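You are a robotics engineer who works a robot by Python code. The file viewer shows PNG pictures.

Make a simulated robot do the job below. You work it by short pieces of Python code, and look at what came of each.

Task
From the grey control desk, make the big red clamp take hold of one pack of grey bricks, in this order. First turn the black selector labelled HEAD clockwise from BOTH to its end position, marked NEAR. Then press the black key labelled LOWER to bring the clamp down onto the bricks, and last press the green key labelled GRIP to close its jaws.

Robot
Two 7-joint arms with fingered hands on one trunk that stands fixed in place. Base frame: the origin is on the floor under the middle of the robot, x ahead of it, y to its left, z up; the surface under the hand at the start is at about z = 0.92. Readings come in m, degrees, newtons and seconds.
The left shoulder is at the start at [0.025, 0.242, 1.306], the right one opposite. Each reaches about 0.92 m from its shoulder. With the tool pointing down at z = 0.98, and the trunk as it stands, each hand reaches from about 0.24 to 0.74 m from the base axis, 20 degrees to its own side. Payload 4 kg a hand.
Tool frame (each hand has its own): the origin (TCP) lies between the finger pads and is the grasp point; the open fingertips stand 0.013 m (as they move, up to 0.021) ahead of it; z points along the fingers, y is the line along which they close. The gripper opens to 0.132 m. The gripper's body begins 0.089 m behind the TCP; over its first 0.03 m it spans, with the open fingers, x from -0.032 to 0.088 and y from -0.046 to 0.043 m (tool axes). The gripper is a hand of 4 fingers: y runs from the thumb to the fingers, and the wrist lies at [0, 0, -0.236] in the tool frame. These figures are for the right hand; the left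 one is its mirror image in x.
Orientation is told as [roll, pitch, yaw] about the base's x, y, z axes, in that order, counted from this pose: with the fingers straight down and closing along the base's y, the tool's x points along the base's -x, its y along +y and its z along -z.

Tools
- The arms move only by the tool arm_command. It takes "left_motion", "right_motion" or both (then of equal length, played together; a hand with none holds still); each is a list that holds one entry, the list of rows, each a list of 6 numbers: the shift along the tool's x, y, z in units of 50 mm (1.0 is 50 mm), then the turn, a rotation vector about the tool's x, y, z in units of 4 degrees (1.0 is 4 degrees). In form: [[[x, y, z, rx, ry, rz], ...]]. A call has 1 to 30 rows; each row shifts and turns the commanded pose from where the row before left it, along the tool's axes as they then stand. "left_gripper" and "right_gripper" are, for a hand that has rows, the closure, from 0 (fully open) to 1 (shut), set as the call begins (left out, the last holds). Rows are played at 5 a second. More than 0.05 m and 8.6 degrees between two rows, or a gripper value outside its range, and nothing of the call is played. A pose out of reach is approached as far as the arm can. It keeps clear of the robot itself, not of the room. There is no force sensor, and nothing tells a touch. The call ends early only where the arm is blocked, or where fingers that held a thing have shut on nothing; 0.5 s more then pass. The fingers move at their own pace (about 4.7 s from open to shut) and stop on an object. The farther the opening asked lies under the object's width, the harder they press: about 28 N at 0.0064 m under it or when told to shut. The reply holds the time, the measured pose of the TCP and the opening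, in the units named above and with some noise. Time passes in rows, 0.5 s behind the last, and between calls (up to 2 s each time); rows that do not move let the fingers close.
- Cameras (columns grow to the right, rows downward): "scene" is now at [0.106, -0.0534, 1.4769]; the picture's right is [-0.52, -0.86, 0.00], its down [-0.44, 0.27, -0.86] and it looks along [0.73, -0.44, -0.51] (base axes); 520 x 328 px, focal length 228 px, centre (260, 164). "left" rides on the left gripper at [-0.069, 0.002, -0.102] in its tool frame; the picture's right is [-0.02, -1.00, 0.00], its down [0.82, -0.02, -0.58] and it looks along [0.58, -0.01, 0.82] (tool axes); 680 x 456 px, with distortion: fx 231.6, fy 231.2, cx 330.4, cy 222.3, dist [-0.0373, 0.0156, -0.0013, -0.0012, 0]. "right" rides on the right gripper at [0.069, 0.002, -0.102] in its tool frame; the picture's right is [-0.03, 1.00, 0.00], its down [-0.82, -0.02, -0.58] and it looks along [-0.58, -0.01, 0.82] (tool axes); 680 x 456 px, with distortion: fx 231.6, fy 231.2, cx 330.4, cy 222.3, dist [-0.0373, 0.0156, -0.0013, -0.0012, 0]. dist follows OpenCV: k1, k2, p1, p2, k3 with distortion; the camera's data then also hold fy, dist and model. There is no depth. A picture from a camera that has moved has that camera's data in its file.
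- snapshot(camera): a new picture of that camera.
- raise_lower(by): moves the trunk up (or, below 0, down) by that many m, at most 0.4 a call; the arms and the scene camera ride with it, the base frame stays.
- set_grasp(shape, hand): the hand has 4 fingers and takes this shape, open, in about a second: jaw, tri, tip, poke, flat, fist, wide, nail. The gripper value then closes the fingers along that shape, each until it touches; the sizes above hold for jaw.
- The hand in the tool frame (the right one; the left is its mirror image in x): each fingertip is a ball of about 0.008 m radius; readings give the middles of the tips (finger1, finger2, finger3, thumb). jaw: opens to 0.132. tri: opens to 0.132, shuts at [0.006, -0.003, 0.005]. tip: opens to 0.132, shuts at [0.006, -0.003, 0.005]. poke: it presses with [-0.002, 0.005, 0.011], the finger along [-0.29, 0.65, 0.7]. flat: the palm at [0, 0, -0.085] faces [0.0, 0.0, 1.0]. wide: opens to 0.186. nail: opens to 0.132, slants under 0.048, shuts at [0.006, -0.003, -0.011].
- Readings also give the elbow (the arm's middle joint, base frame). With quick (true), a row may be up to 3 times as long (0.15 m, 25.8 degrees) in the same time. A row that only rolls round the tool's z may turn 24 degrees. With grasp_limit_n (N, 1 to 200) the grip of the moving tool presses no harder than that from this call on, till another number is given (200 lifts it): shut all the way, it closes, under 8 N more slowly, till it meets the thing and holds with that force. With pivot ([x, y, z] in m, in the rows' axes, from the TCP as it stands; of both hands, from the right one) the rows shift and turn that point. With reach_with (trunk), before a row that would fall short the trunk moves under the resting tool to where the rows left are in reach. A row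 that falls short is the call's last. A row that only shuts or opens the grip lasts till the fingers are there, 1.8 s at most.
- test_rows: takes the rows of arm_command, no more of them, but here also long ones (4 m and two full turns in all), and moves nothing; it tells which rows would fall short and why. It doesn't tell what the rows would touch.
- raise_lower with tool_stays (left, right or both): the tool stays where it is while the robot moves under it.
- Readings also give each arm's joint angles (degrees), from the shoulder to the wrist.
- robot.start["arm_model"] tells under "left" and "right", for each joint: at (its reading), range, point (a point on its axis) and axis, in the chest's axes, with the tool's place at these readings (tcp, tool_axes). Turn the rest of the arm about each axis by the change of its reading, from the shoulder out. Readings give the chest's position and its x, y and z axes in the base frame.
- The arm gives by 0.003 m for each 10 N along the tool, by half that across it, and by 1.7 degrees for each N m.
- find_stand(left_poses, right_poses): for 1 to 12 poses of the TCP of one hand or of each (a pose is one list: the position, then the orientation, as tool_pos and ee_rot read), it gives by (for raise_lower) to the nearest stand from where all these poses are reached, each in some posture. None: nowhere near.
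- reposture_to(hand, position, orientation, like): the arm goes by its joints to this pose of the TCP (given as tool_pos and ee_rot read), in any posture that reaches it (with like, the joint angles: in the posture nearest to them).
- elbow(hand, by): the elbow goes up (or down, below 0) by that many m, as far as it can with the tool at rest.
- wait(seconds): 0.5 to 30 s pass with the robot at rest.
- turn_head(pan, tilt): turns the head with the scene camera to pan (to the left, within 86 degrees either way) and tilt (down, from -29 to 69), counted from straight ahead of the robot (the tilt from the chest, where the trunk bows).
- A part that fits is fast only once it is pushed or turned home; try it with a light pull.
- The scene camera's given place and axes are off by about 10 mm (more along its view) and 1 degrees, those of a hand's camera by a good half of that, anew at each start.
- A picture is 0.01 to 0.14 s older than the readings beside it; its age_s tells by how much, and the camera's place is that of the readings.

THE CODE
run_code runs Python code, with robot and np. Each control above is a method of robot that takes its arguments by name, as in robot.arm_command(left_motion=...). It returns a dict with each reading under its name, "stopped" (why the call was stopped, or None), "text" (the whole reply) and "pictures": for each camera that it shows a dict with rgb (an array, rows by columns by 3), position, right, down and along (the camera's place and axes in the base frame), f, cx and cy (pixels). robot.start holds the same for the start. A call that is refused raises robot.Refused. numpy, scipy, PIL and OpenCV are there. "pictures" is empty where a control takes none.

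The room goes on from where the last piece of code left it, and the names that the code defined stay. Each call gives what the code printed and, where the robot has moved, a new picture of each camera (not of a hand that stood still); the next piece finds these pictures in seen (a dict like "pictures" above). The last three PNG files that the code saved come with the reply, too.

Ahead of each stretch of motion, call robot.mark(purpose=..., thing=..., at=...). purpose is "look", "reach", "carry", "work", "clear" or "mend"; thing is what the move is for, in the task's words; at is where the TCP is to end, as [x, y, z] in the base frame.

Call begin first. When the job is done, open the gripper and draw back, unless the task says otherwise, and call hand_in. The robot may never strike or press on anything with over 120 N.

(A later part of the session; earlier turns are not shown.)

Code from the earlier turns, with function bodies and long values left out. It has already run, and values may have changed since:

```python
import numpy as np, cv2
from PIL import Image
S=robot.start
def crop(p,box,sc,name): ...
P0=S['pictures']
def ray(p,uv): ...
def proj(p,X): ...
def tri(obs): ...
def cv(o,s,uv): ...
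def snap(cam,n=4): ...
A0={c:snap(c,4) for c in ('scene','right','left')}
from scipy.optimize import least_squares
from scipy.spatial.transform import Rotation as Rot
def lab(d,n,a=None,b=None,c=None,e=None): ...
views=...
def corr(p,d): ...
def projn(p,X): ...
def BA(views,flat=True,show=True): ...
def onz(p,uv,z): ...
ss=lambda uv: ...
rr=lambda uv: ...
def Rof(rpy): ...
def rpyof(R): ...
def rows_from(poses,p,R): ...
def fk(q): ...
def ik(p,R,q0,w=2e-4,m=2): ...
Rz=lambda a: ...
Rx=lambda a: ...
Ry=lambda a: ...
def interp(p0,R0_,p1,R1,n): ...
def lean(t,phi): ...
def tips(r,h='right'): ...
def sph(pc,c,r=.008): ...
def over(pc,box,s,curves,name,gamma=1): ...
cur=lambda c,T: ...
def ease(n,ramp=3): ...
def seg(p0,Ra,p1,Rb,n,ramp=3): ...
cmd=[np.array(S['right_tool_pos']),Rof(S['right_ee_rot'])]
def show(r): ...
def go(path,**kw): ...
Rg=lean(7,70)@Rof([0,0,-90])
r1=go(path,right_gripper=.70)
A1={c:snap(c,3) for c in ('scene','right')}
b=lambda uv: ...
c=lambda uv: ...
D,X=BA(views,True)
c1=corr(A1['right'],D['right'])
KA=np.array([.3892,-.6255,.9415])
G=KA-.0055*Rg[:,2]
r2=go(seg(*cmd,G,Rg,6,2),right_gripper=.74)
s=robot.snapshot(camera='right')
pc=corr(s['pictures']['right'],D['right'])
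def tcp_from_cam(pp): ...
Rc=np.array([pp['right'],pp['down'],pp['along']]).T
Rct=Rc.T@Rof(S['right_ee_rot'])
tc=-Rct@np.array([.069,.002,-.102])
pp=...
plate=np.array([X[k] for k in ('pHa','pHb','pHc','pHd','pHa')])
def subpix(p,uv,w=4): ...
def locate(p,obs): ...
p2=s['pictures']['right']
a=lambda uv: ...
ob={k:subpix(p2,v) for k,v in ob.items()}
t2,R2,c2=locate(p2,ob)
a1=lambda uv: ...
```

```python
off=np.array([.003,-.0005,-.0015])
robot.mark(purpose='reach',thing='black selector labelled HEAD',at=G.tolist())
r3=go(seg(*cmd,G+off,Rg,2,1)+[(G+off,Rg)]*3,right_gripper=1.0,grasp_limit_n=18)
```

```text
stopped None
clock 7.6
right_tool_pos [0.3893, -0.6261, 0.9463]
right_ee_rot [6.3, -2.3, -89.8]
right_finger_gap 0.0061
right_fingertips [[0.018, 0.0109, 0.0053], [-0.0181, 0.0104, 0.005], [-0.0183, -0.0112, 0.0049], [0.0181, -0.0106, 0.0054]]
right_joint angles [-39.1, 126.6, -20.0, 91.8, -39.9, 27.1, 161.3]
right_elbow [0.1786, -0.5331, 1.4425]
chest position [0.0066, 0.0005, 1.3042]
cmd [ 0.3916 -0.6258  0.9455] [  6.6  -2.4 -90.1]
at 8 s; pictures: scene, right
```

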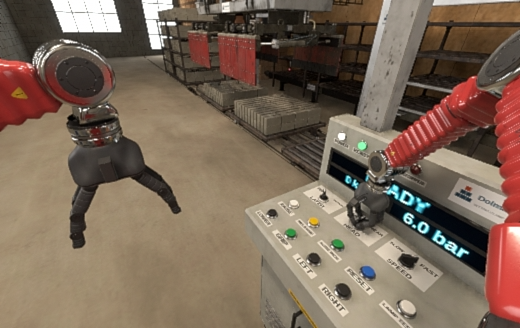

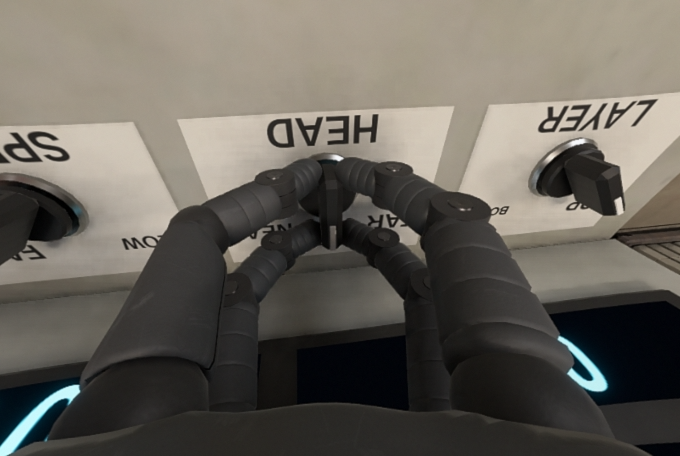

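```python
over(seen['right'],(250,130,410,270),7,[],'a.png',.55)
crop(seen['scene'],(310,110,450,260),7,'b.png')
print([l for l in r3['text'].split('\n') if 'allow' in l])
piv=KA+off
def turnpose(ang):
    Rr=Rz(-ang)@lean(7,70+12*ang/50)@Rof([0,0,-90]); return (piv-.0055*Rr[:,2],Rr)
tp=[turnpose(48*u) for u in ease(12,3)]
print(robot.test_rows(right_motion=rows_from(tp,*cmd))['text'])
q=np.array(r3['right_joint angles'])
for a_,b_ in tp:
    q,e=ik(a_,b_,q,m=.5); print(q.round(0),round(e,3),fk(q)[2][5].round(3))
```

```text
["right joints allow a turn about the tool's z of: [60.0, -350.0]"]
every row is in reach
right fingertips at the last pose, as now bent (base frame): [[0.411, -0.622, 0.944], [0.383, -0.646, 0.944], [0.369, -0.63, 0.942], [0.396, -0.606, 0.941]]
[-40. 127. -20.  91. -39.  27. 163.] 0.0 [ 0.365 -0.615  1.18 ]
[-41. 128. -20.  91. -38.  26. 165.] 0.0 [ 0.365 -0.614  1.18 ]
[-41. 129. -20.  92. -36.  25. 169.] 0.0 [ 0.366 -0.613  1.18 ]
[-43. 131. -21.  92. -32.  24. 171.] 0.0 [ 0.367 -0.611  1.18 ]
[-44. 133. -23.  92. -25.  23. 171.] 0.0 [ 0.368 -0.609  1.18 ]
[-46. 136. -24.  92. -19.  22. 171.] 0.0 [ 0.369 -0.608  1.18 ]
[-47. 138. -25.  92. -12.  21. 171.] 0.0 [ 0.37  -0.606  1.18 ]
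[-48. 140. -27.  92.  -5.  21. 171.] 0.0 [ 0.371 -0.605  1.18 ]
[-50. 142. -28.  92.   1.  21. 171.] 0.0 [ 0.373 -0.604  1.18 ]
[-51. 144. -29.  92.   8.  21. 171.] 0.0 [ 0.374 -0.603  1.18 ]
[-52. 145. -30.  92.  12.  21. 171.] 0.0 [ 0.375 -0.602  1.18 ]
[-52. 146. -30.  92.  14.  22. 171.] 0.0 [ 0.376 -0.601  1.18 ]
at 8 s; pictures: scene, a.png, b.png
```

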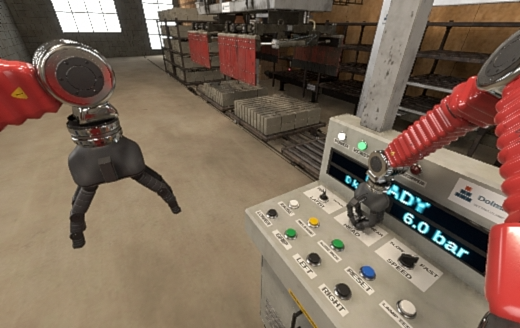

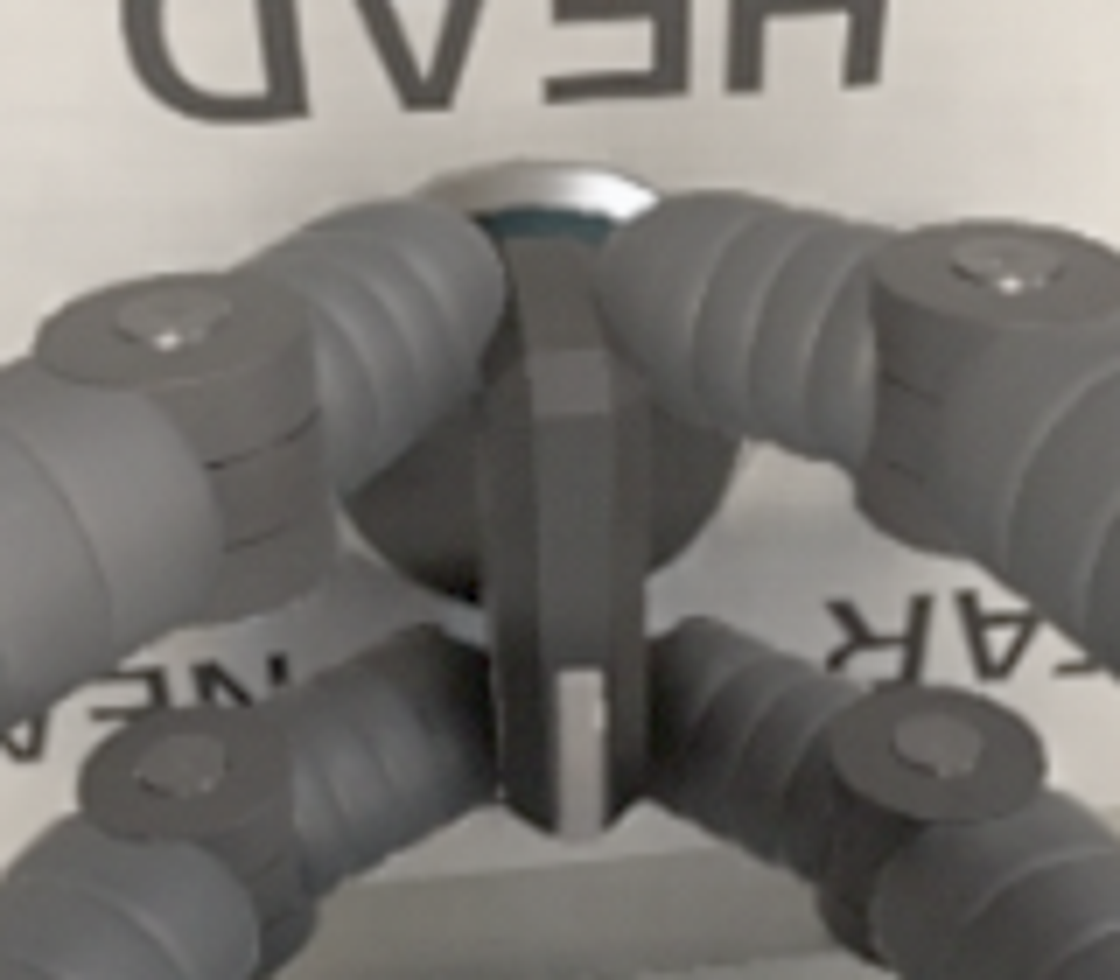

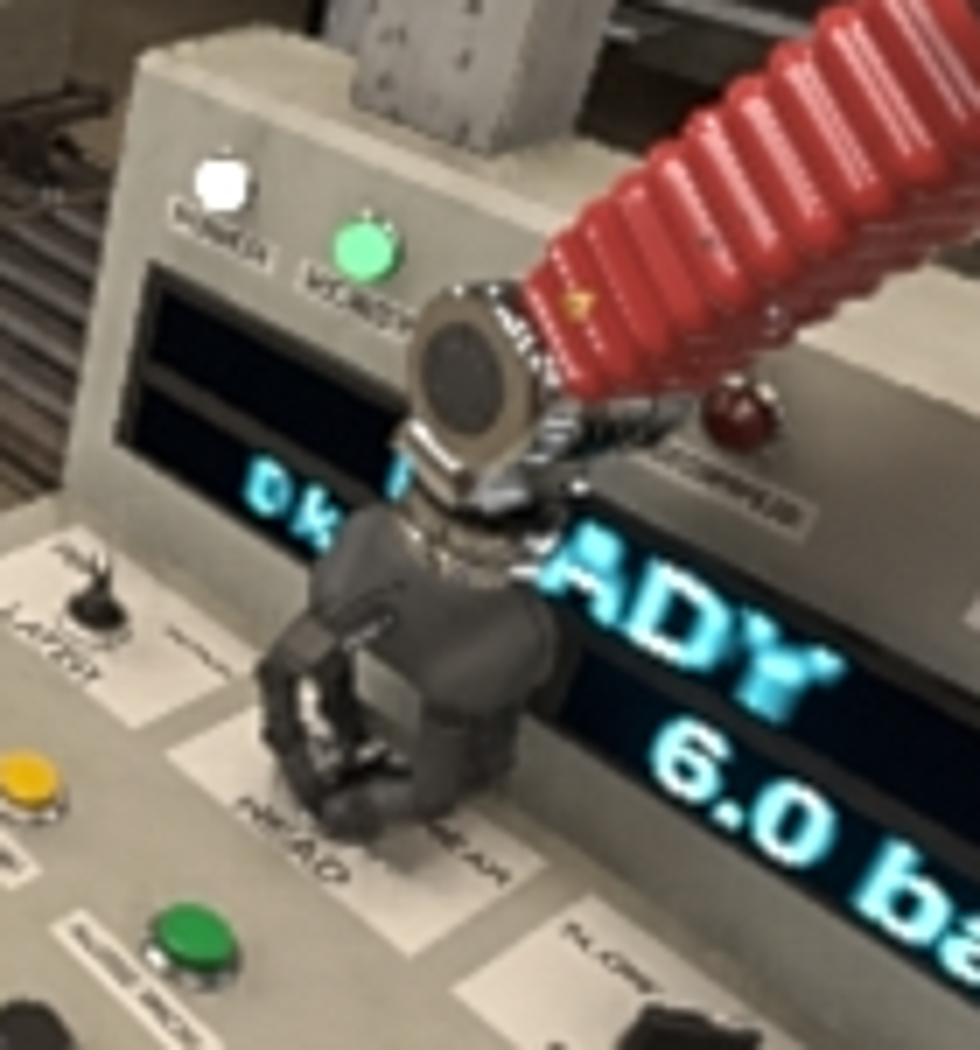

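```python
robot.mark(purpose='work',thing='black selector labelled HEAD',at=G.tolist())
r4=go(tp)
print([l for l in r4['text'].split('\n') if 'allow' in l])
p4=robot.snapshot(camera='right')['pictures']['right']
over(p4,(200,90,460,290),5,[],'a.png',.55)
```

```text
stopped None
clock 10.4
right_tool_pos [0.3894, -0.6256, 0.9462]
right_ee_rot [7.0, -1.5, -137.6]
right_finger_gap 0.0062
right_fingertips [[0.0183, 0.0099, 0.0048], [-0.0181, 0.0108, 0.0053], [-0.0175, -0.0104, 0.0038], [0.0181, -0.0106, 0.0054]]
right_joint angles [-51.3, 145.8, -30.4, 92.9, 11.4, 21.1, 173.3]
right_elbow [0.2638, -0.4542, 1.4582]
chest position [0.0068, 0.0006, 1.3031]
cmd [ 0.3918 -0.6254  0.9455] [   6.9   -1.  -138.1]
["right joints allow a turn about the tool's z of: [0.0, -360.0]"]
at 10 s; pictures: scene, right, a.png
```

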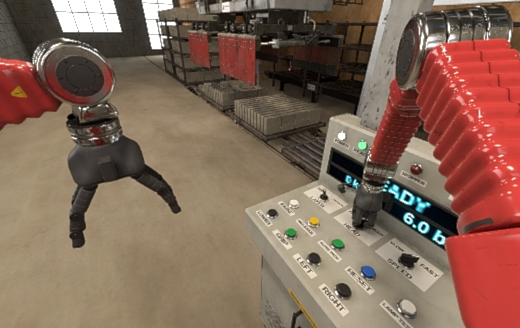

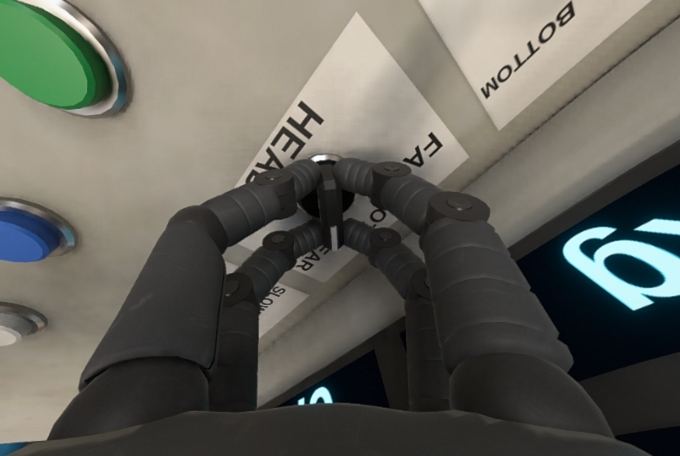

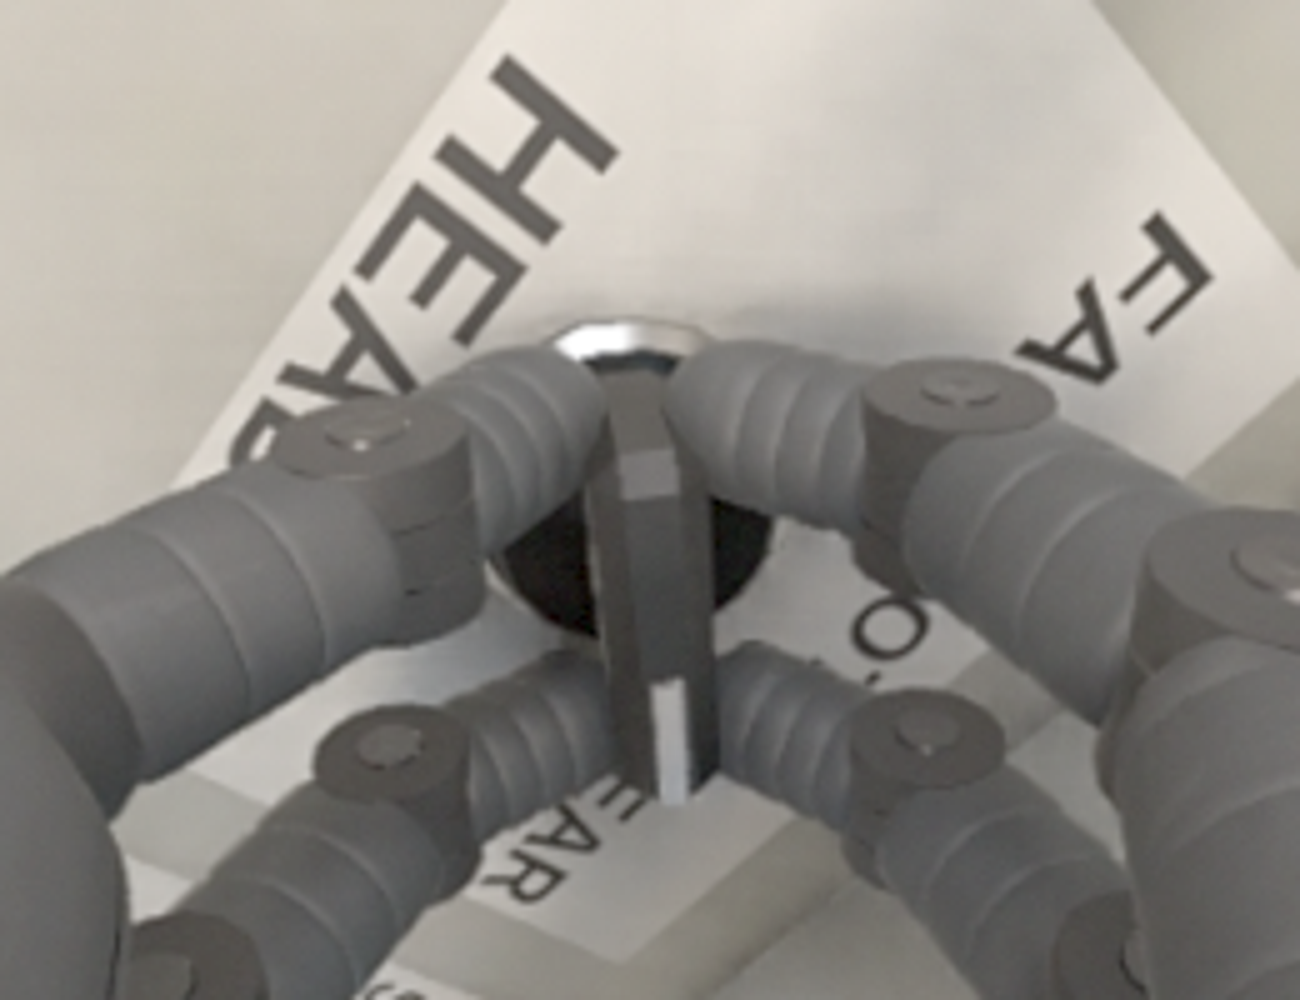

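```python
c4=corr(p4,D['right']); a=lambda uv:cv((200,90),5,uv)
u=onz(c4,a((652,497)),.953); w=onz(c4,a((675,803)),.953); print(u,w,np.degrees(np.arctan2(-(w-u)[0],-(w-u)[1])))
for k in ('LOWER','GRIP'):
  for yaw in (-120,-100,-90,-60):
    q=np.array(r4['right_joint angles'])
    for a_,b_ in [(cmd[0]+[0,.005,.04],cmd[1])]+interp(cmd[0]+[0,.005,.04],cmd[1],X[k]+[0,0,.01],Rof([0,0,yaw]),8):
        q,e=ik(a_,b_,q)
    print(k,yaw,q.round(0),round(e,3),fk(q)[2][3].round(3))
```

```text
[ 0.40073947 -0.61414062  0.953     ] [ 0.37412669 -0.64047243  0.953     ] 45.30404800779988
LOWER -120 [-64. 145.   1.  77.   2.  32. 170.] 0.825 [ 0.301 -0.444  1.399]
LOWER -100 [-64. 145.   8.  74. -18.  40. 170.] 0.497 [ 0.303 -0.441  1.401]
LOWER -90 [-64. 145.  11.  74. -27.  42. 170.] 0.324 [ 0.304 -0.439  1.401]
LOWER -60 [-64. 145.  18.  78. -46.  43. 161.] 0.158 [ 0.305 -0.437  1.403]
GRIP -120 [-53. 145.  -9.  99.   3.  19. 170.] 0.655 [ 0.277 -0.448  1.447]
GRIP -100 [-55. 145.  -4.  94. -16.  27. 170.] 0.447 [ 0.281 -0.446  1.442]
GRIP -90 [-55. 145.  -1.  94. -25.  30. 170.] 0.328 [ 0.283 -0.445  1.441]
GRIP -60 [-55. 145.   6.  97. -49.  32. 166.] 0.0 [ 0.285 -0.442  1.441]
at 10 s; pictures: none, as the robot has not moved
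```

```python
up=cmd[0]+np.array([0,.004,.035])
for yaw in (-75,-60,-45):
  for t,phi in ((10,135),(15,135),(15,180),(20,160),(20,200)):
    Rp=lean(t,phi)@Rof([0,0,yaw]); q=np.array(r4['right_joint angles']); out=[];em=0
    path=[(up,cmd[1])]+interp(up,cmd[1],X['LOWER']+[0,0,.06],Rp,8)+[(X['LOWER']+[0,0,.003],Rp),(X['LOWER']+[0,0,.04],Rp),(X['GRIP']+[0,0,.04],Rp),(X['GRIP']+[0,0,.003],Rp)]
    for i,(a_,b_) in enumerate(path):
        q,e=ik(a_,b_,q,m=1 if i<9 else 3); em=max(em,e)
        if i in (9,12): out.append((q.round(0).astype(int).tolist(),round(float(e),2)))
    print(yaw,t,phi,out,round(em,2),robot.test_rows(right_motion=rows_from(path,*cmd))['text'].split('\n')[0][:125])
```

```text
-75 10 135 [([-63, 144, 12, 80, -31, 33, 162], 0.11), ([-54, 142, 1, 100, -36, 21, 167], 0.0)] 0.11 right hand would fall short: row 1, 2, 3 (row 1: joint 2, 7 at its end (1 is at the shoulder); short by 0.013 m and 1.0 degre
-75 15 135 [([-63, 144, 9, 80, -19, 29, 151], 0.07), ([-53, 140, -1, 101, -24, 17, 152], 0.0)] 0.08 right hand would fall short: row 1 (row 1: joint 2, 7 at its end (1 is at the shoulder); short by 0.013 m and 1.0 degrees; an
-75 15 180 [([-63, 144, 10, 76, -16, 42, 149], 0.24), ([-58, 139, 5, 90, -21, 36, 150], 0.0)] 0.24 right hand would fall short: row 1, 10 (row 1: joint 2, 7 at its end (1 is at the shoulder); short by 0.013 m and 1.0 degrees
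-75 20 160 [([-63, 144, 6, 77, -2, 37, 136], 0.16), ([-56, 137, 1, 94, -8, 28, 136], 0.0)] 0.16 right hand would fall short: row 1, 10 (row 1: joint 2, 7 at its end (1 is at the shoulder); short by 0.013 m and 1.0 degrees
-75 20 200 [([-63, 144, 10, 74, -13, 49, 148], 0.37), ([-63, 139, 9, 81, -16, 48, 147], 0.0)] 0.37 right hand would fall short: row 1, 9, 10, 11 (row 1: joint 2, 7 at its end (1 is at the shoulder); short by 0.013 m and 1.0 
-60 10 135 [([-63, 144, 12, 80, -31, 33, 147], 0.11), ([-54, 142, 1, 100, -36, 21, 152], 0.0)] 0.11 right hand would fall short: row 1, 2 (row 1: joint 2, 7 at its end (1 is at the shoulder); short by 0.013 m and 1.0 degrees;
-60 15 135 [([-63, 144, 9, 80, -19, 29, 136], 0.07), ([-53, 140, -1, 101, -24, 17, 137], 0.0)] 0.08 right hand would fall short: row 1, 2 (row 1: joint 2, 7 at its end (1 is at the shoulder); short by 0.013 m and 1.0 degrees;
-60 15 180 [([-63, 144, 10, 76, -16, 42, 134], 0.24), ([-58, 139, 5, 90, -21, 36, 135], 0.0)] 0.24 right hand would fall short: row 1, 10 (row 1: joint 2, 7 at its end (1 is at the shoulder); short by 0.013 m and 1.0 degrees
-60 20 160 [([-63, 144, 6, 77, -2, 37, 121], 0.16), ([-56, 137, 1, 94, -8, 28, 121], 0.0)] 0.16 right hand would fall short: row 1, 10 (row 1: joint 2, 7 at its end (1 is at the shoulder); short by 0.013 m and 1.0 degrees
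-60 20 200 [([-63, 144, 10, 74, -13, 49, 133], 0.37), ([-63, 139, 9, 81, -16, 48, 132], 0.0)] 0.37 right hand would fall short: row 1, 9, 10, 11 (row 1: joint 2, 7 at its end (1 is at the shoulder); short by 0.013 m and 1.0 
-45 10 135 [([-63, 144, 12, 80, -31, 33, 132], 0.11), ([-54, 142, 1, 100, -36, 21, 137], 0.0)] 0.11 right hand would fall short: row 1, 2 (row 1: joint 2, 7 at its end (1 is at the shoulder); short by 0.013 m and 1.0 degrees;
-45 15 135 [([-63, 144, 9, 80, -19, 29, 121], 0.07), ([-53, 140, -1, 101, -24, 17, 122], 0.0)] 0.08 right hand would fall short: row 1 (row 1: joint 2, 7 at its end (1 is at the shoulder); short by 0.013 m and 1.0 degrees; an
-45 15 180 [([-63, 144, 10, 76, -16, 42, 119], 0.24), ([-58, 139, 5, 90, -21, 36, 120], 0.0)] 0.24 right hand would fall short: row 1, 10 (row 1: joint 2, 7 at its end (1 is at the shoulder); short by 0.013 m and 1.0 degrees
-45 20 160 [([-63, 144, 6, 77, -2, 37, 106], 0.16), ([-56, 137, 1, 94, -8, 28, 106], 0.0)] 0.16 right hand would fall short: row 1, 10 (row 1: joint 2, 7 at its end (1 is at the shoulder); short by 0.013 m and 1.0 degrees
-45 20 200 [([-63, 144, 10, 74, -13, 49, 118], 0.37), ([-63, 139, 9, 81, -16, 48, 117], 0.0)] 0.37 right hand would fall short: row 1, 9, 10, 11 (row 1: joint 2, 7 at its end (1 is at the shoulder); short by 0.013 m and 1.0
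at 10 s; pictures: scene
```

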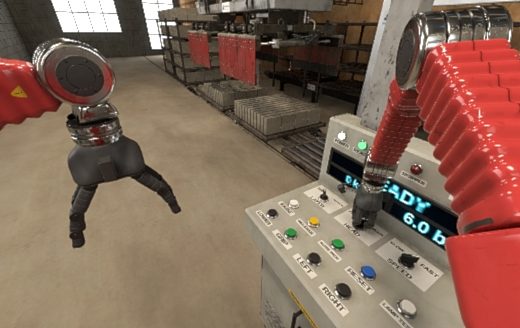

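```python
lift=[(cmd[0]+np.array([0,dy,dz]),Rz(an)@cmd[1]) for dy,dz,an in ((0,.006,4),(0,.018,8),(.003,.034,15))]
for t,phi in ((10,110),(12,110),(14,100),(14,120),(17,110),(17,125)):
    Rp=lean(t,phi)@Rof([0,0,-75]); q=np.array(r4['right_joint angles']); out=[];em=[]
    path=lift+interp(*lift[-1],X['LOWER']+[0,0,.06],Rp,8)+[(X['LOWER']+[0,0,.003],Rp),(X['LOWER']+[0,0,.04],Rp),(X['GRIP']+[0,0,.04],Rp),(X['GRIP']+[0,0,.003],Rp)]
    for i,(a_,b_) in enumerate(path):
        q,e=ik(a_,b_,q,m=1); em.append(round(float(e),2))
        if i in (11,14): out.append(q.round(0).astype(int).tolist())
    print(t,phi,out,em,robot.test_rows(right_motion=rows_from(path,*cmd))['text'].split('\n')[0][:125])
```

```text
10 110 [[-65, 146, 13, 79, -37, 31, 169], [-53, 146, -2, 103, -38, 15, 171]] [0.0, 0.0, 0.0, 0.0, 0.0, 0.0, 0.0, 0.0, 0.0, 0.0, 0.0, 0.0, 0.0, 0.02, 0.03] every row is in reach
12 110 [[-64, 146, 11, 81, -35, 27, 167], [-52, 146, -3, 104, -38, 12, 171]] [0.0, 0.0, 0.0, 0.0, 0.0, 0.0, 0.0, 0.0, 0.0, 0.0, 0.0, 0.0, 0.0, 0.0, 0.01] every row is in reach
14 100 [[-63, 146, 10, 84, -39, 23, 171], [-52, 146, -5, 106, -39, 8, 171]] [0.0, 0.0, 0.0, 0.0, 0.0, 0.0, 0.01, 0.02, 0.03, 0.03, 0.02, 0.02, 0.02, 0.08, 0.09] right hand would fall short: row 14, 15 (row 14: joint 2, 7 at its end (1 is at the shoulder); short by 0.036 m and 1.0 degre
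14 120 [[-64, 146, 10, 80, -25, 26, 157], [-52, 144, -3, 104, -28, 11, 159]] [0.0, 0.0, 0.0, 0.0, 0.0, 0.0, 0.0, 0.0, 0.0, 0.0, 0.0, 0.0, 0.0, 0.0, 0.0] every row is in reach
17 110 [[-62, 146, 8, 85, -28, 20, 160], [-52, 145, -5, 107, -30, 4, 161]] [0.0, 0.0, 0.0, 0.0, 0.0, 0.0, 0.0, 0.0, 0.0, 0.0, 0.0, 0.0, 0.0, 0.0, 0.0] every row is in reach
17 125 [[-64, 145, 8, 81, -15, 25, 147], [-52, 141, -3, 104, -18, 11, 147]] [0.0, 0.0, 0.0, 0.0, 0.0, 0.0, 0.0, 0.0, 0.0, 0.0, 0.0, 0.0, 0.0, 0.0, 0.0] every row is in reach
at 10 s; pictures: scene
```

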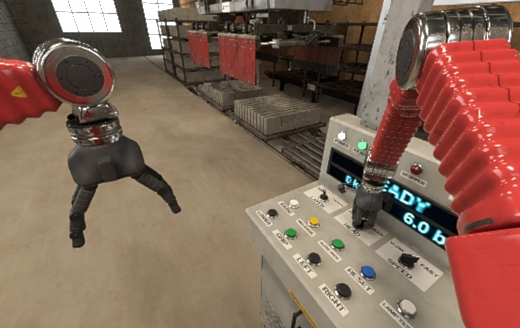

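```python
Rp=lean(14,118)@Rof([0,0,-78])
PT=np.array([-.002,.005,.011])
robot.mark(purpose='clear',thing='black selector labelled HEAD',at=lift[-1][0].tolist())
r5=go([(cmd[0].copy(),cmd[1].copy())]*2+lift,right_gripper=.78)
p5=robot.snapshot(camera='right')['pictures']['right']
over(p5,(180,70,480,290),4,[],'a.png',.7)
if r5['stopped'] is None and r5['right_tool_pos'][2]>.974:
    hov=X['LOWER']+np.array([0,0,.05])-Rp@PT
    path=seg(*cmd,hov,Rp,12,3)
    path=[(a_+[0,0,.015*np.sin(np.pi*u)],b_) for (a_,b_),u in zip(path,ease(12,3))]
    t=robot.test_rows(right_motion=rows_from(path,*cmd))['text']; print(t)
    if t.startswith('every'):
        robot.mark(purpose='reach',thing='black key labelled LOWER',at=hov.tolist())
        r6=go(path)
        r7=robot.set_grasp(shape='poke',hand='right'); show(r7)
```

```text
stopped None
clock 12.9
right_tool_pos [0.3899, -0.6216, 0.982]
right_ee_rot [7.0, -1.0, -123.1]
right_finger_gap 0.0298
right_fingertips [[0.0182, 0.0229, 0.0051], [-0.018, 0.0216, 0.0049], [-0.0176, -0.0235, 0.005], [0.0179, -0.023, 0.0049]]
right_joint angles [-43.5, 144.7, -32.1, 95.3, 4.9, 23.2, 162.6]
right_elbow [0.2396, -0.4609, 1.4858]
chest position [0.0067, 0.0009, 1.3031]
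cmd [ 0.3918 -0.6224  0.9795] [   6.9   -1.  -123.1]
every row is in reach
right fingertips at the last pose, as now bent (base frame): [[0.586, -0.389, 0.992], [0.594, -0.424, 0.989], [0.551, -0.433, 0.979], [0.543, -0.398, 0.981]]
stopped None
clock 15.9
right_tool_pos [0.5686, -0.4102, 0.9898]
right_ee_rot [13.4, 3.5, -77.5]
right_finger_gap 0.0298
right_fingertips [[0.0182, 0.0229, 0.0051], [-0.018, 0.0216, 0.0049], [-0.0176, -0.0235, 0.005], [0.0179, -0.023, 0.0049]]
right_joint angles [-53.5, 147.5, 4.1, 87.1, -23.0, 28.0, 160.9]
right_elbow [0.2856, -0.4309, 1.4547]
chest position [0.0055, 0.0005, 1.3046]
cmd [ 0.5705 -0.4117  0.9886] [ 13.5   3.8 -77.5]
stopped None
clock 17.5
right_tool_pos [0.5686, -0.4102, 0.9899]
right_ee_rot [13.4, 3.5, -77.5]
right_finger_gap 0.0001
right_fingertips [[0.0182, 0.0118, -0.0312], [-0.0184, 0.0079, -0.0303], [-0.0173, -0.0085, -0.0305], [0.0012, -0.0011, 0.0033]]
right_joint angles [-53.4, 147.4, 4.0, 87.1, -23.0, 28.0, 160.9]
right_elbow [0.2856, -0.4309, 1.4547]
chest position [0.0056, 0.0007, 1.3046]
at 18 s; pictures: scene, right, a.png
```

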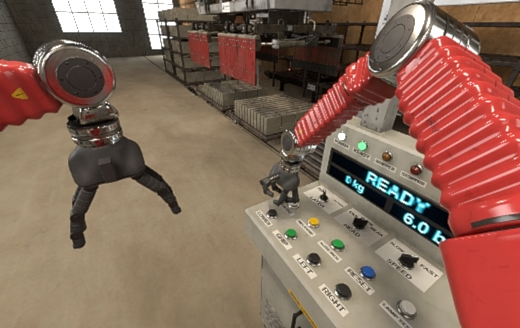

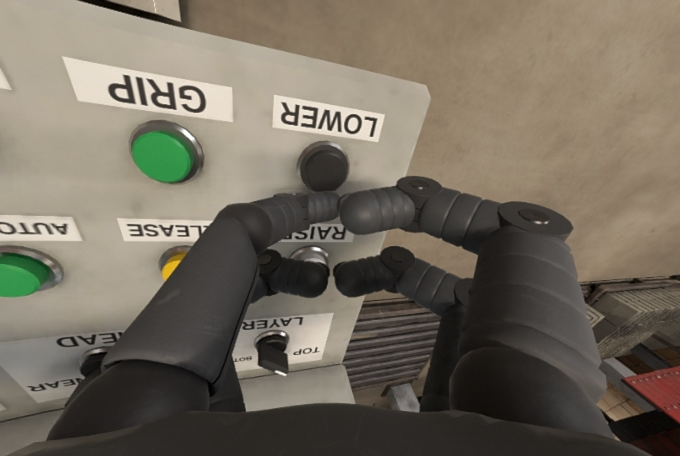

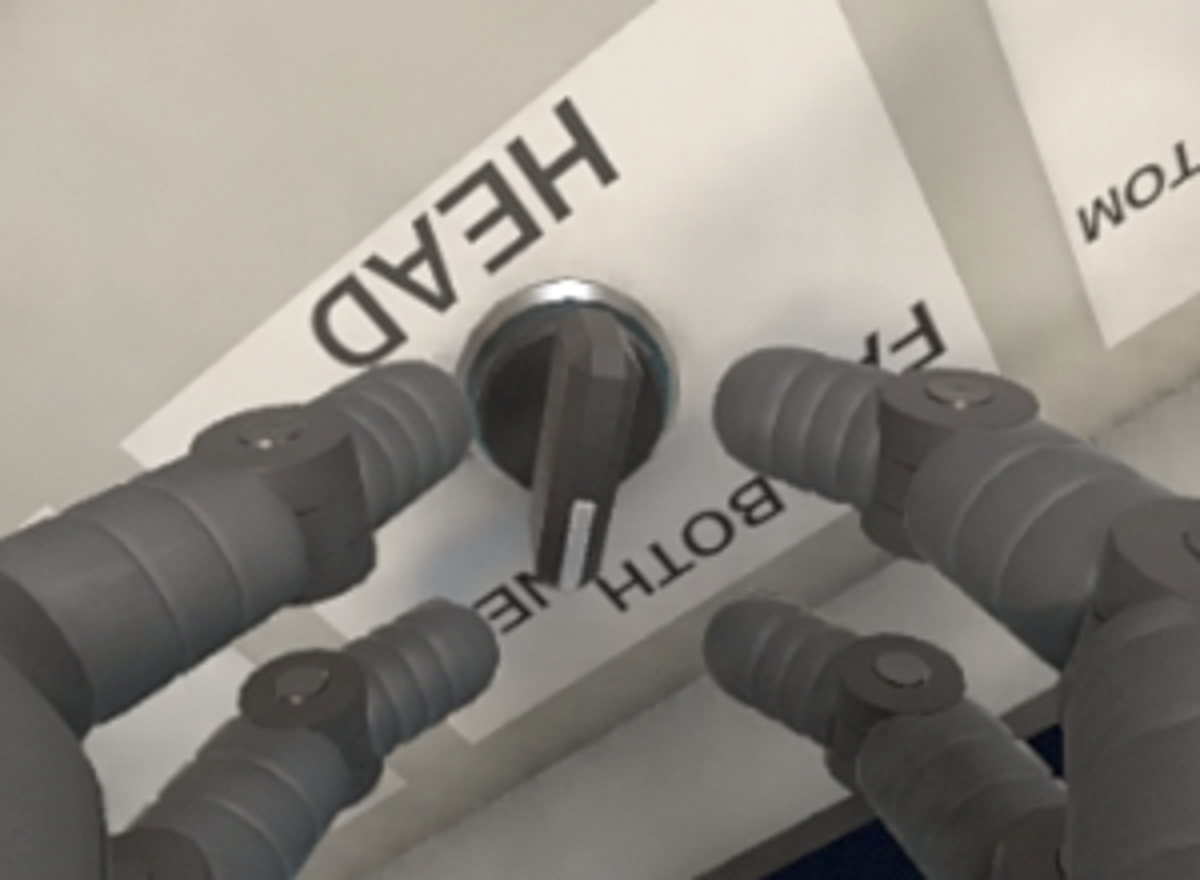

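```python
c5=corr(p5,D['right']); a=lambda uv:cv((180,70),4,uv)
u=onz(c5,a((606,378)),.953); w=onz(c5,a((569,588)),.953); print('HEAD angle',np.degrees(np.arctan2(-(w-u)[0],-(w-u)[1])))
A2={c:snap(c,3) for c in ('scene','right')}
p7=A2['right']; c7=corr(p7,D['right'])
ob={k:subpix(p7,projn(c7,X[k])[0],4) for k in X if k[:4] in('pLOW','pGRI')}
print({k:(v-projn(c7,X[k])[0]).round(1) for k,v in ob.items()})
t7,R7,c7=locate(p7,ob); print(t7.round(4),rpyof(R7).round(1))
circ=lambda c,r:c+r*np.c_[np.cos(np.linspace(0,6.2832,50)),np.sin(np.linspace(0,6.2832,50)),np.zeros(50)]
tip=t7+R7@np.array(r7['right_fingertips'][3]); print('tip',tip.round(4))
over(p7,(110,85,400,240),5,[(c7,circ(X['LOWER'],.0145),'red'),(c7,circ(X['GRIP'],.0145),'red'),(c7,sph(c7,tip),'lime')],'a.png',.6)
```

```text
HEAD angle 44.342445402244074
scene [0. 0. 0.] [1.11022302e-16 5.55111512e-17 0.00000000e+00]
right [0. 0. 0.] [0. 0. 0.]
{'pLOWa': array([2., 0.]), 'pLOWb': array([0.2, 2.3]), 'pLOWc': array([1.7, 1.1]), 'pLOWd': array([2.4, 0.2]), 'pGRIa': array([2.3, 2. ]), 'pGRIb': array([2. , 1.7]), 'pGRIc': array([2. , 0.9]), 'pGRId': array([3.7, 2. ])}
shift [-1.3  0.4 -0.3] [ 0.09 -0.07  0.07] res 1.2037619632841654
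[ 0.5663 -0.4119  0.9909] [ 13.6   3.5 -77.7]
tip [ 0.5657 -0.4106  0.9875]
at 18 s; pictures: a.png
```

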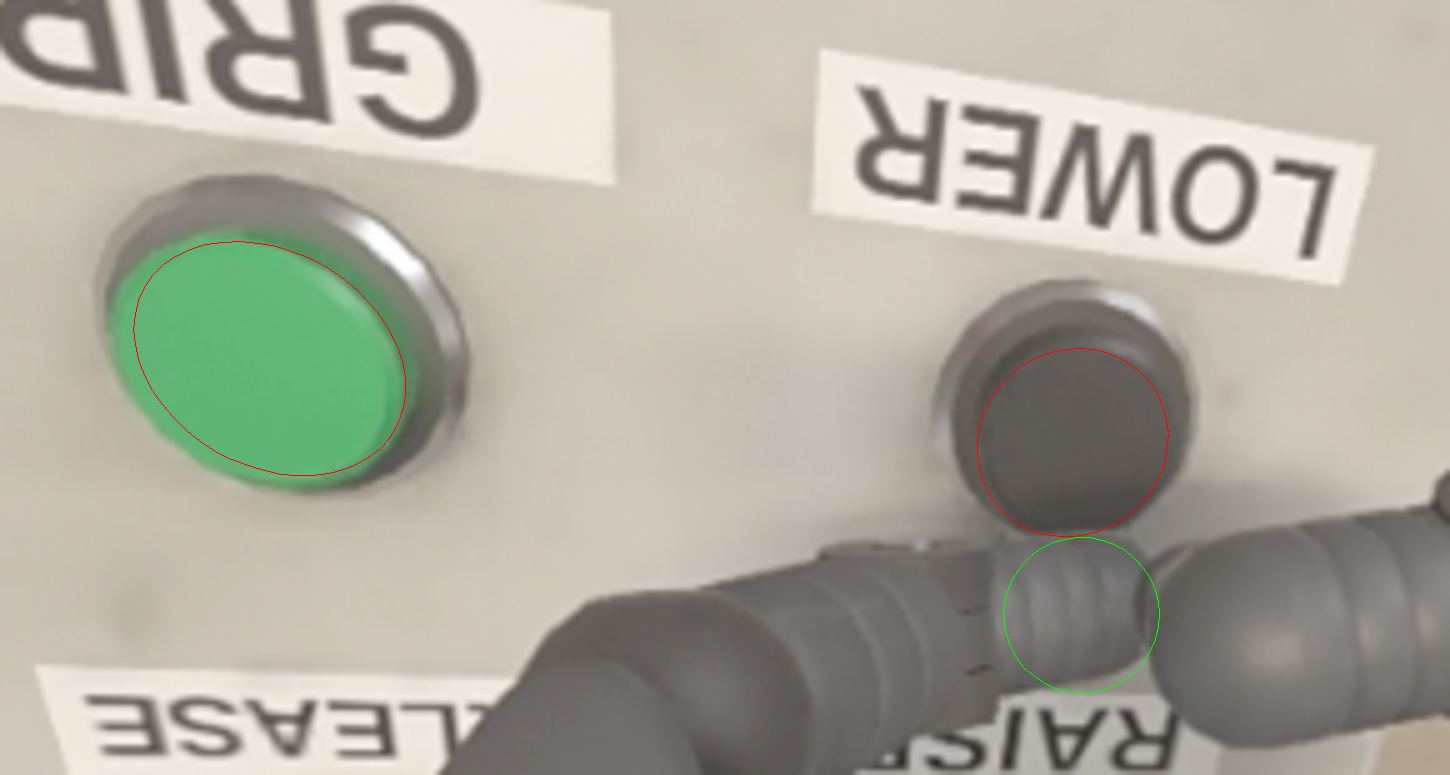

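```python
tipoff=cmd[0]-tip     # commanded TCP minus measured ball centre
def key(k,h): return X[k]+np.array([0,0,.008+h])+tipoff
path=[(key('LOWER',.040)+[-.007,0,0],Rp),(key('LOWER',.024)+[-.002,0,0],Rp),(key('LOWER',.011),Rp),(key('LOWER',.003),Rp),(key('LOWER',-.002),Rp),(key('LOWER',-.0065),Rp)]
print(robot.test_rows(right_motion=rows_from(path,*cmd))['text'])
robot.mark(purpose='work',thing='black key labelled LOWER',at=path[-1][0].tolist())
r8=go(path)
p8=robot.snapshot(camera='right')['pictures']['right']; s8=robot.snapshot(camera='scene')['pictures']['scene']
over(p8,(220,120,420,280),5,[],'a.png',.6); crop(s8,(150,0,470,260),4,'b.png')
print(tips(r8)[3])
```

```text
every row is in reach
right fingertips at the last pose, as now bent (base frame): [[0.581, -0.396, 0.967], [0.586, -0.432, 0.963], [0.569, -0.435, 0.959], [0.58, -0.411, 0.929]]
stopped None
clock 19.2
right_tool_pos [0.5802, -0.4118, 0.94]
right_ee_rot [13.8, 3.6, -77.6]
right_finger_gap 0.0001
right_fingertips [[0.0182, 0.011, -0.0334], [-0.018, 0.0104, -0.0329], [-0.0179, -0.0112, -0.0332], [-0.0001, 0.0048, 0.002]]
right_joint angles [-62.8, 146.7, 8.5, 81.0, -24.1, 25.9, 160.6]
right_elbow [0.3057, -0.4313, 1.4086]
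chest position [0.0046, 0.0023, 1.3037]
cmd [ 0.5828 -0.4126  0.9316] [ 13.5   3.8 -77.5]
[ 0.58522932 -0.41074516  0.93919799]
at 21 s; pictures: scene, right, a.png, b.png
```

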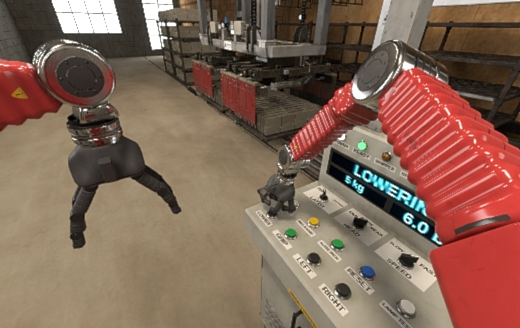

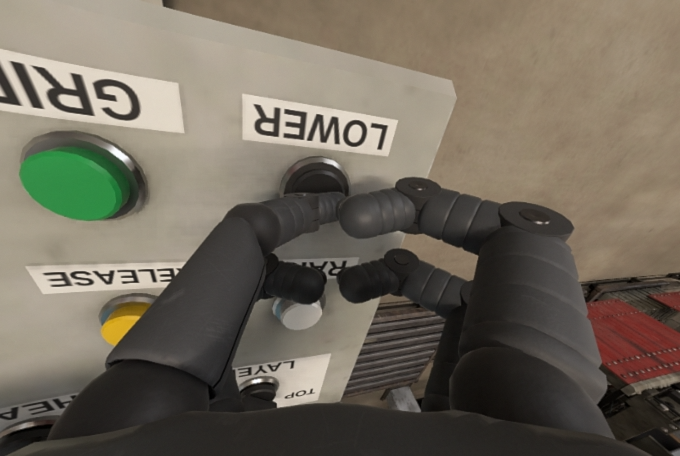

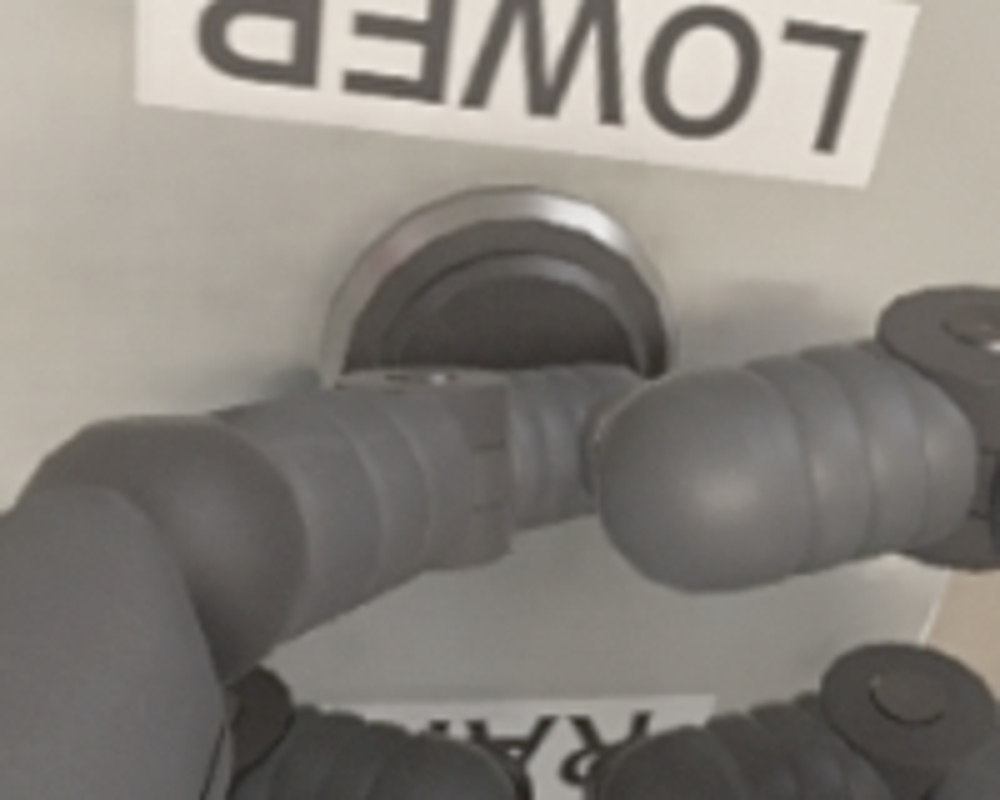

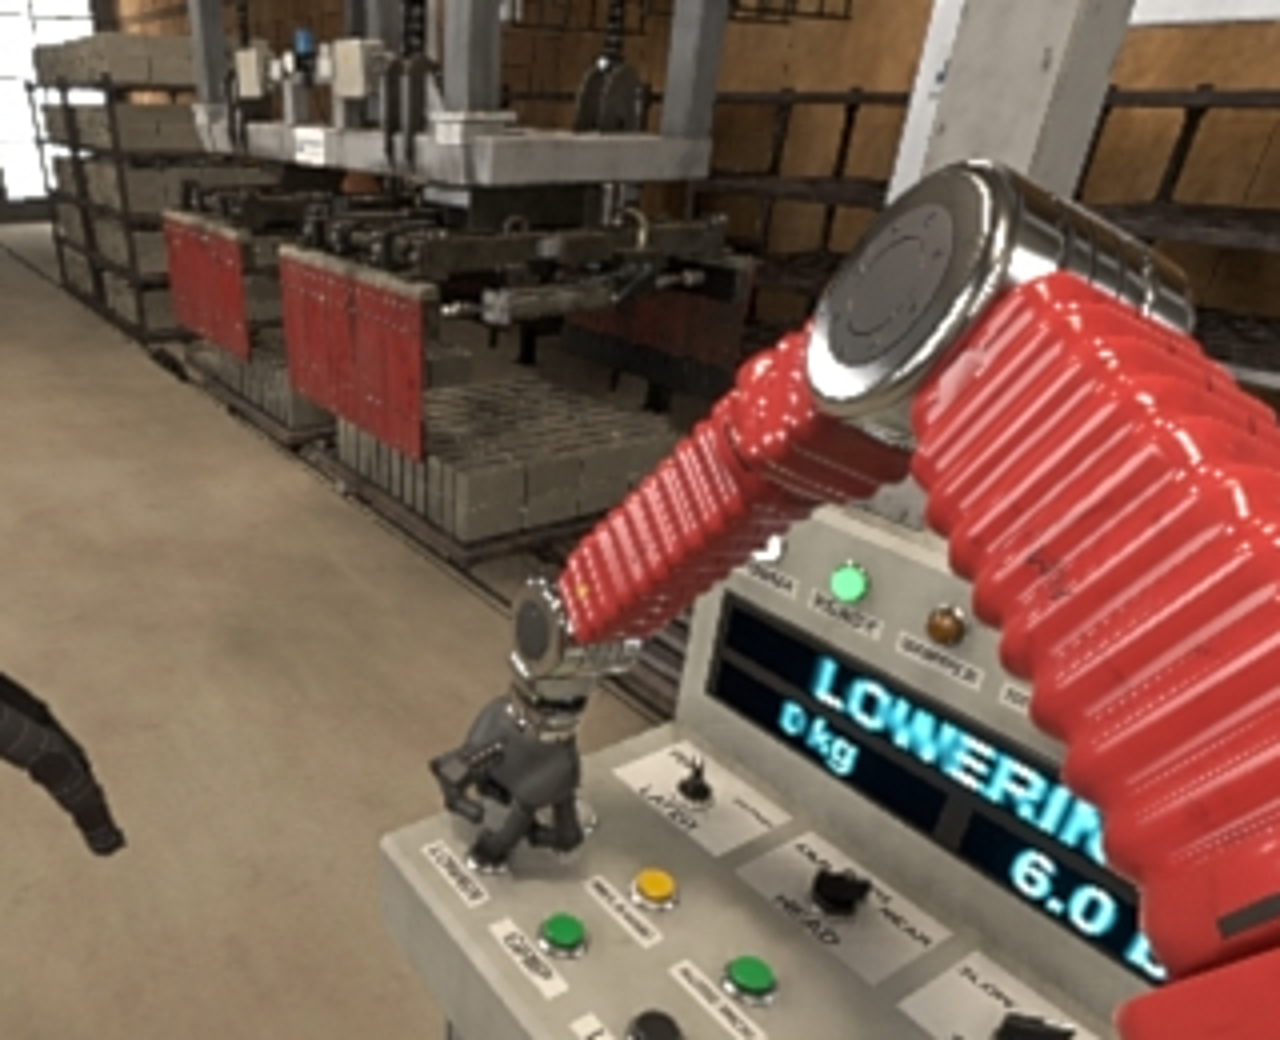

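```python
print('pressed pose',tcp_from_cam(p8)[0].round(4),tcp_from_cam(seen['right'])[0].round(4))
pressed=cmd[0].copy()
tipoff=tipoff-Rp@(np.array([0,.0048,.0033])-np.array(r7['right_fingertips'][3]))*np.array([1,1,0])
hg=key('GRIP',.028); d=hg-pressed
path=[(pressed+np.array([d[0]*u,d[1]*u,z]),Rp) for u,z in ((0,.010),(.02,.024),(.14,.036),(.36,.042),(.62,.043),(.84,.040),(.96,.037),(1,d[2]))]
t=robot.test_rows(right_motion=rows_from(path,*cmd))['text']; print(t)
robot.mark(purpose='reach',thing='green key labelled GRIP',at=hg.tolist())
r9=go(path)
s9=robot.snapshot(camera='scene')['pictures']['scene']; crop(s9,(150,0,470,260),4,'b.png')
```

```text
pressed pose [ 0.5802 -0.4122  0.9394] [ 0.5822 -0.4135  0.9425]
every row is in reach
right fingertips at the last pose, as now bent (base frame): [[0.472, -0.395, 1.004], [0.479, -0.43, 1.001], [0.458, -0.434, 0.996], [0.474, -0.41, 0.964]]
stopped None
clock 23.1
right_tool_pos [0.471, -0.4114, 0.9683]
right_ee_rot [13.2, 3.8, -77.6]
right_finger_gap 0.0001
right_fingertips [[0.0182, 0.011, -0.0334], [-0.018, 0.0104, -0.0329], [-0.0179, -0.0112, -0.0332], [0.0004, 0.0001, 0.0052]]
right_joint angles [-45.4, 145.4, -6.4, 106.9, -25.8, 13.9, 161.0]
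right_elbow [0.2553, -0.4473, 1.4839]
chest position [0.0066, -0.0007, 1.3052]
cmd [ 0.474  -0.411   0.9661] [ 13.5   3.8 -77.5]
at 23 s; pictures: scene, right, b.png
```

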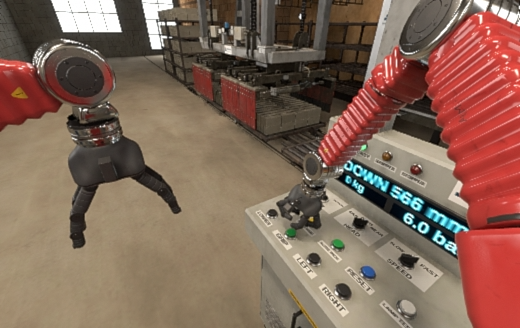

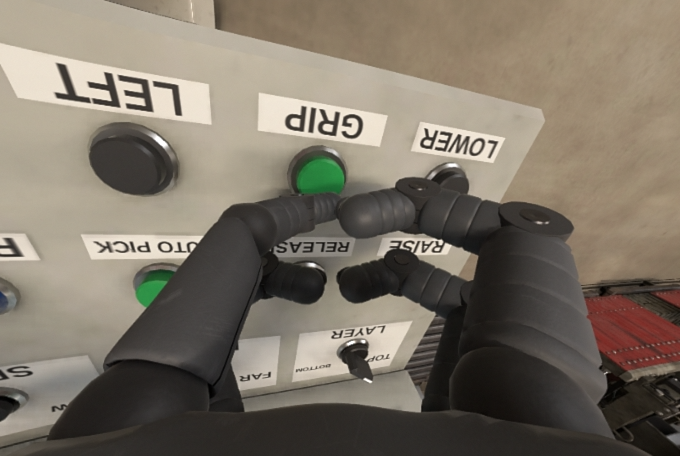

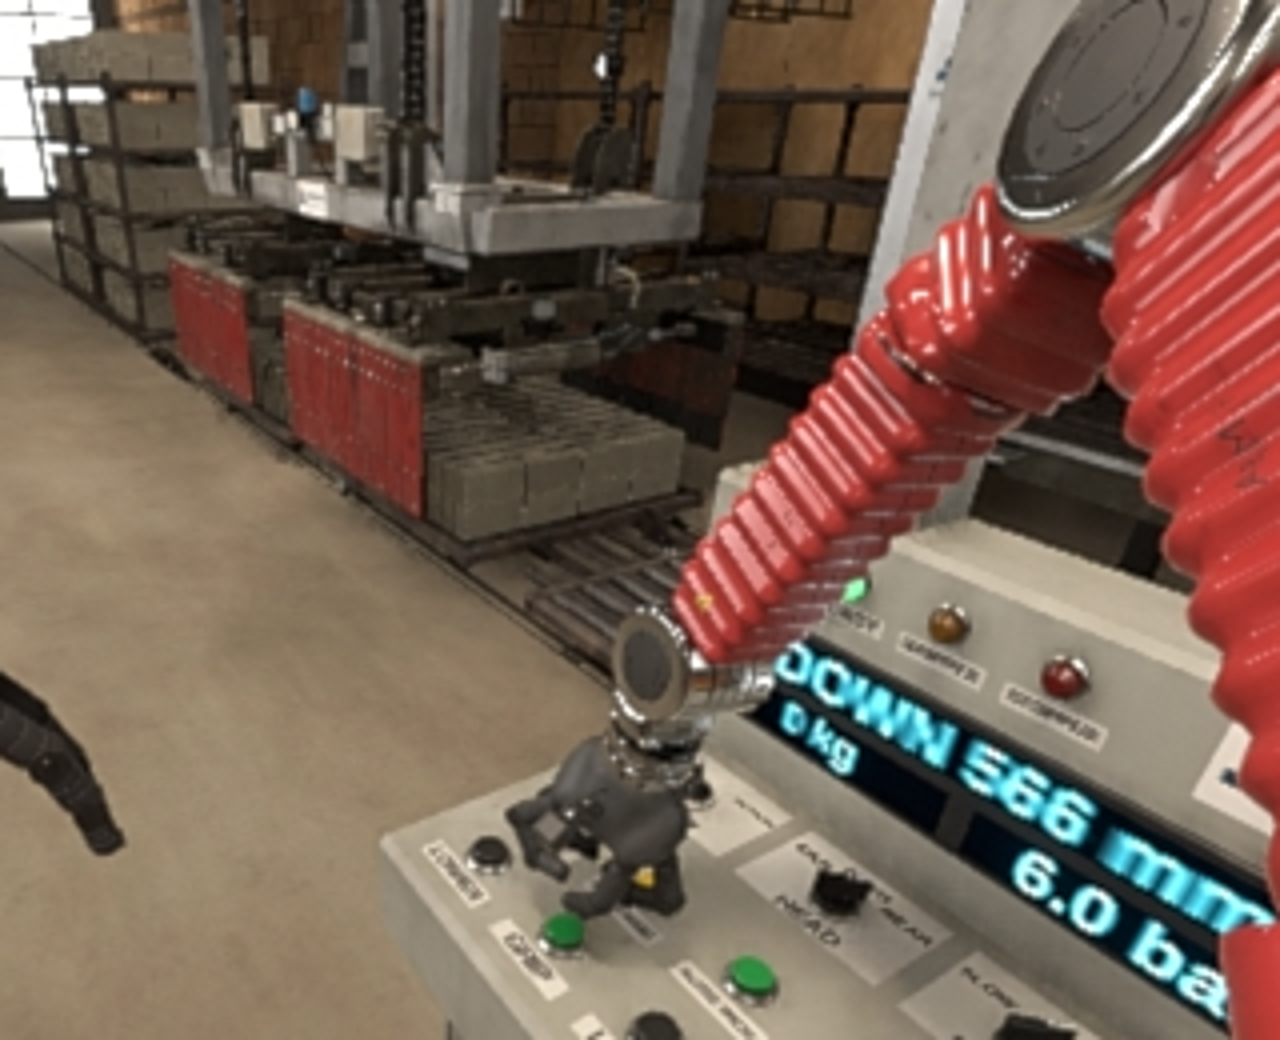

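```python
s10=robot.snapshot(camera='scene')['pictures']['scene']; p10=robot.snapshot(camera='right')['pictures']['right']
ims=[Image.fromarray(q['rgb']).crop((185,25,345,150)).resize((800,625),Image.BICUBIC) for q in (A0['scene'],s8,s9,s10)]
W=Image.new('RGB',(1600,1250))
for i,im in enumerate(ims): W.paste(im,(800*(i%2),625*(i//2)))
W.save('a.png')
cs=corr(s10,D['scene'])
o,d1=ray(cs,(255.4,85.1)); o,d2=ray(cs,(254.9,128.9))
t1=d1[2]/np.hypot(*d1[:2]); t2_=d2[2]/np.hypot(*d2[:2]); L=.566/(t1-t2_); J=o+d2*L/np.hypot(*d2[:2]); print('jaw bottom corner',J.round(3))
for n,uv in (('brick top',(265,119)),('brick bottom',(265,134.6))):
    o,d=ray(cs,uv); print(n,(o+d*(J[1]-.1-o[1])/d[1]).round(3))
c10=corr(p10,D['right'])
ob={k:subpix(p10,projn(c10,X[k])[0],5) for k in X if k[:4] in('pLOW','pGRI') and k!='pLOWb'}
t10,R10,c10=locate(p10,ob); tip=t10+R10@np.array(r9['right_fingertips'][3]); print(t10.round(4),'tip',tip.round(4),X['GRIP'].round(4))
c8=corr(p8,D['right']); ob={k:subpix(p8,projn(c8,X[k])[0],6) for k in ('pLOWa','pLOWc','pLOWd','pGRIa','pGRIb')}
print('LOWER pressed at',locate(p8,ob)[0].round(4))
```

```text
jaw bottom corner [ 2.558 -1.511  0.3  ]
brick top [ 2.471 -1.611  0.449]
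brick bottom [ 2.46  -1.611  0.234]
shift [-1.1 -1.1  0.6] [-0.05  0.11  0.02] res 0.8628346866756118
[ 0.4705 -0.4125  0.9689] tip [ 0.4716 -0.4115  0.9639] [ 0.4751 -0.4099  0.929 ]
shift [-1.8 -0.2  0.3] [ 0.07  0.01 -0.44] res 1.232127756693572
LOWER pressed at [ 0.5783 -0.4124  0.9397]
at 23 s; pictures: a.png
```

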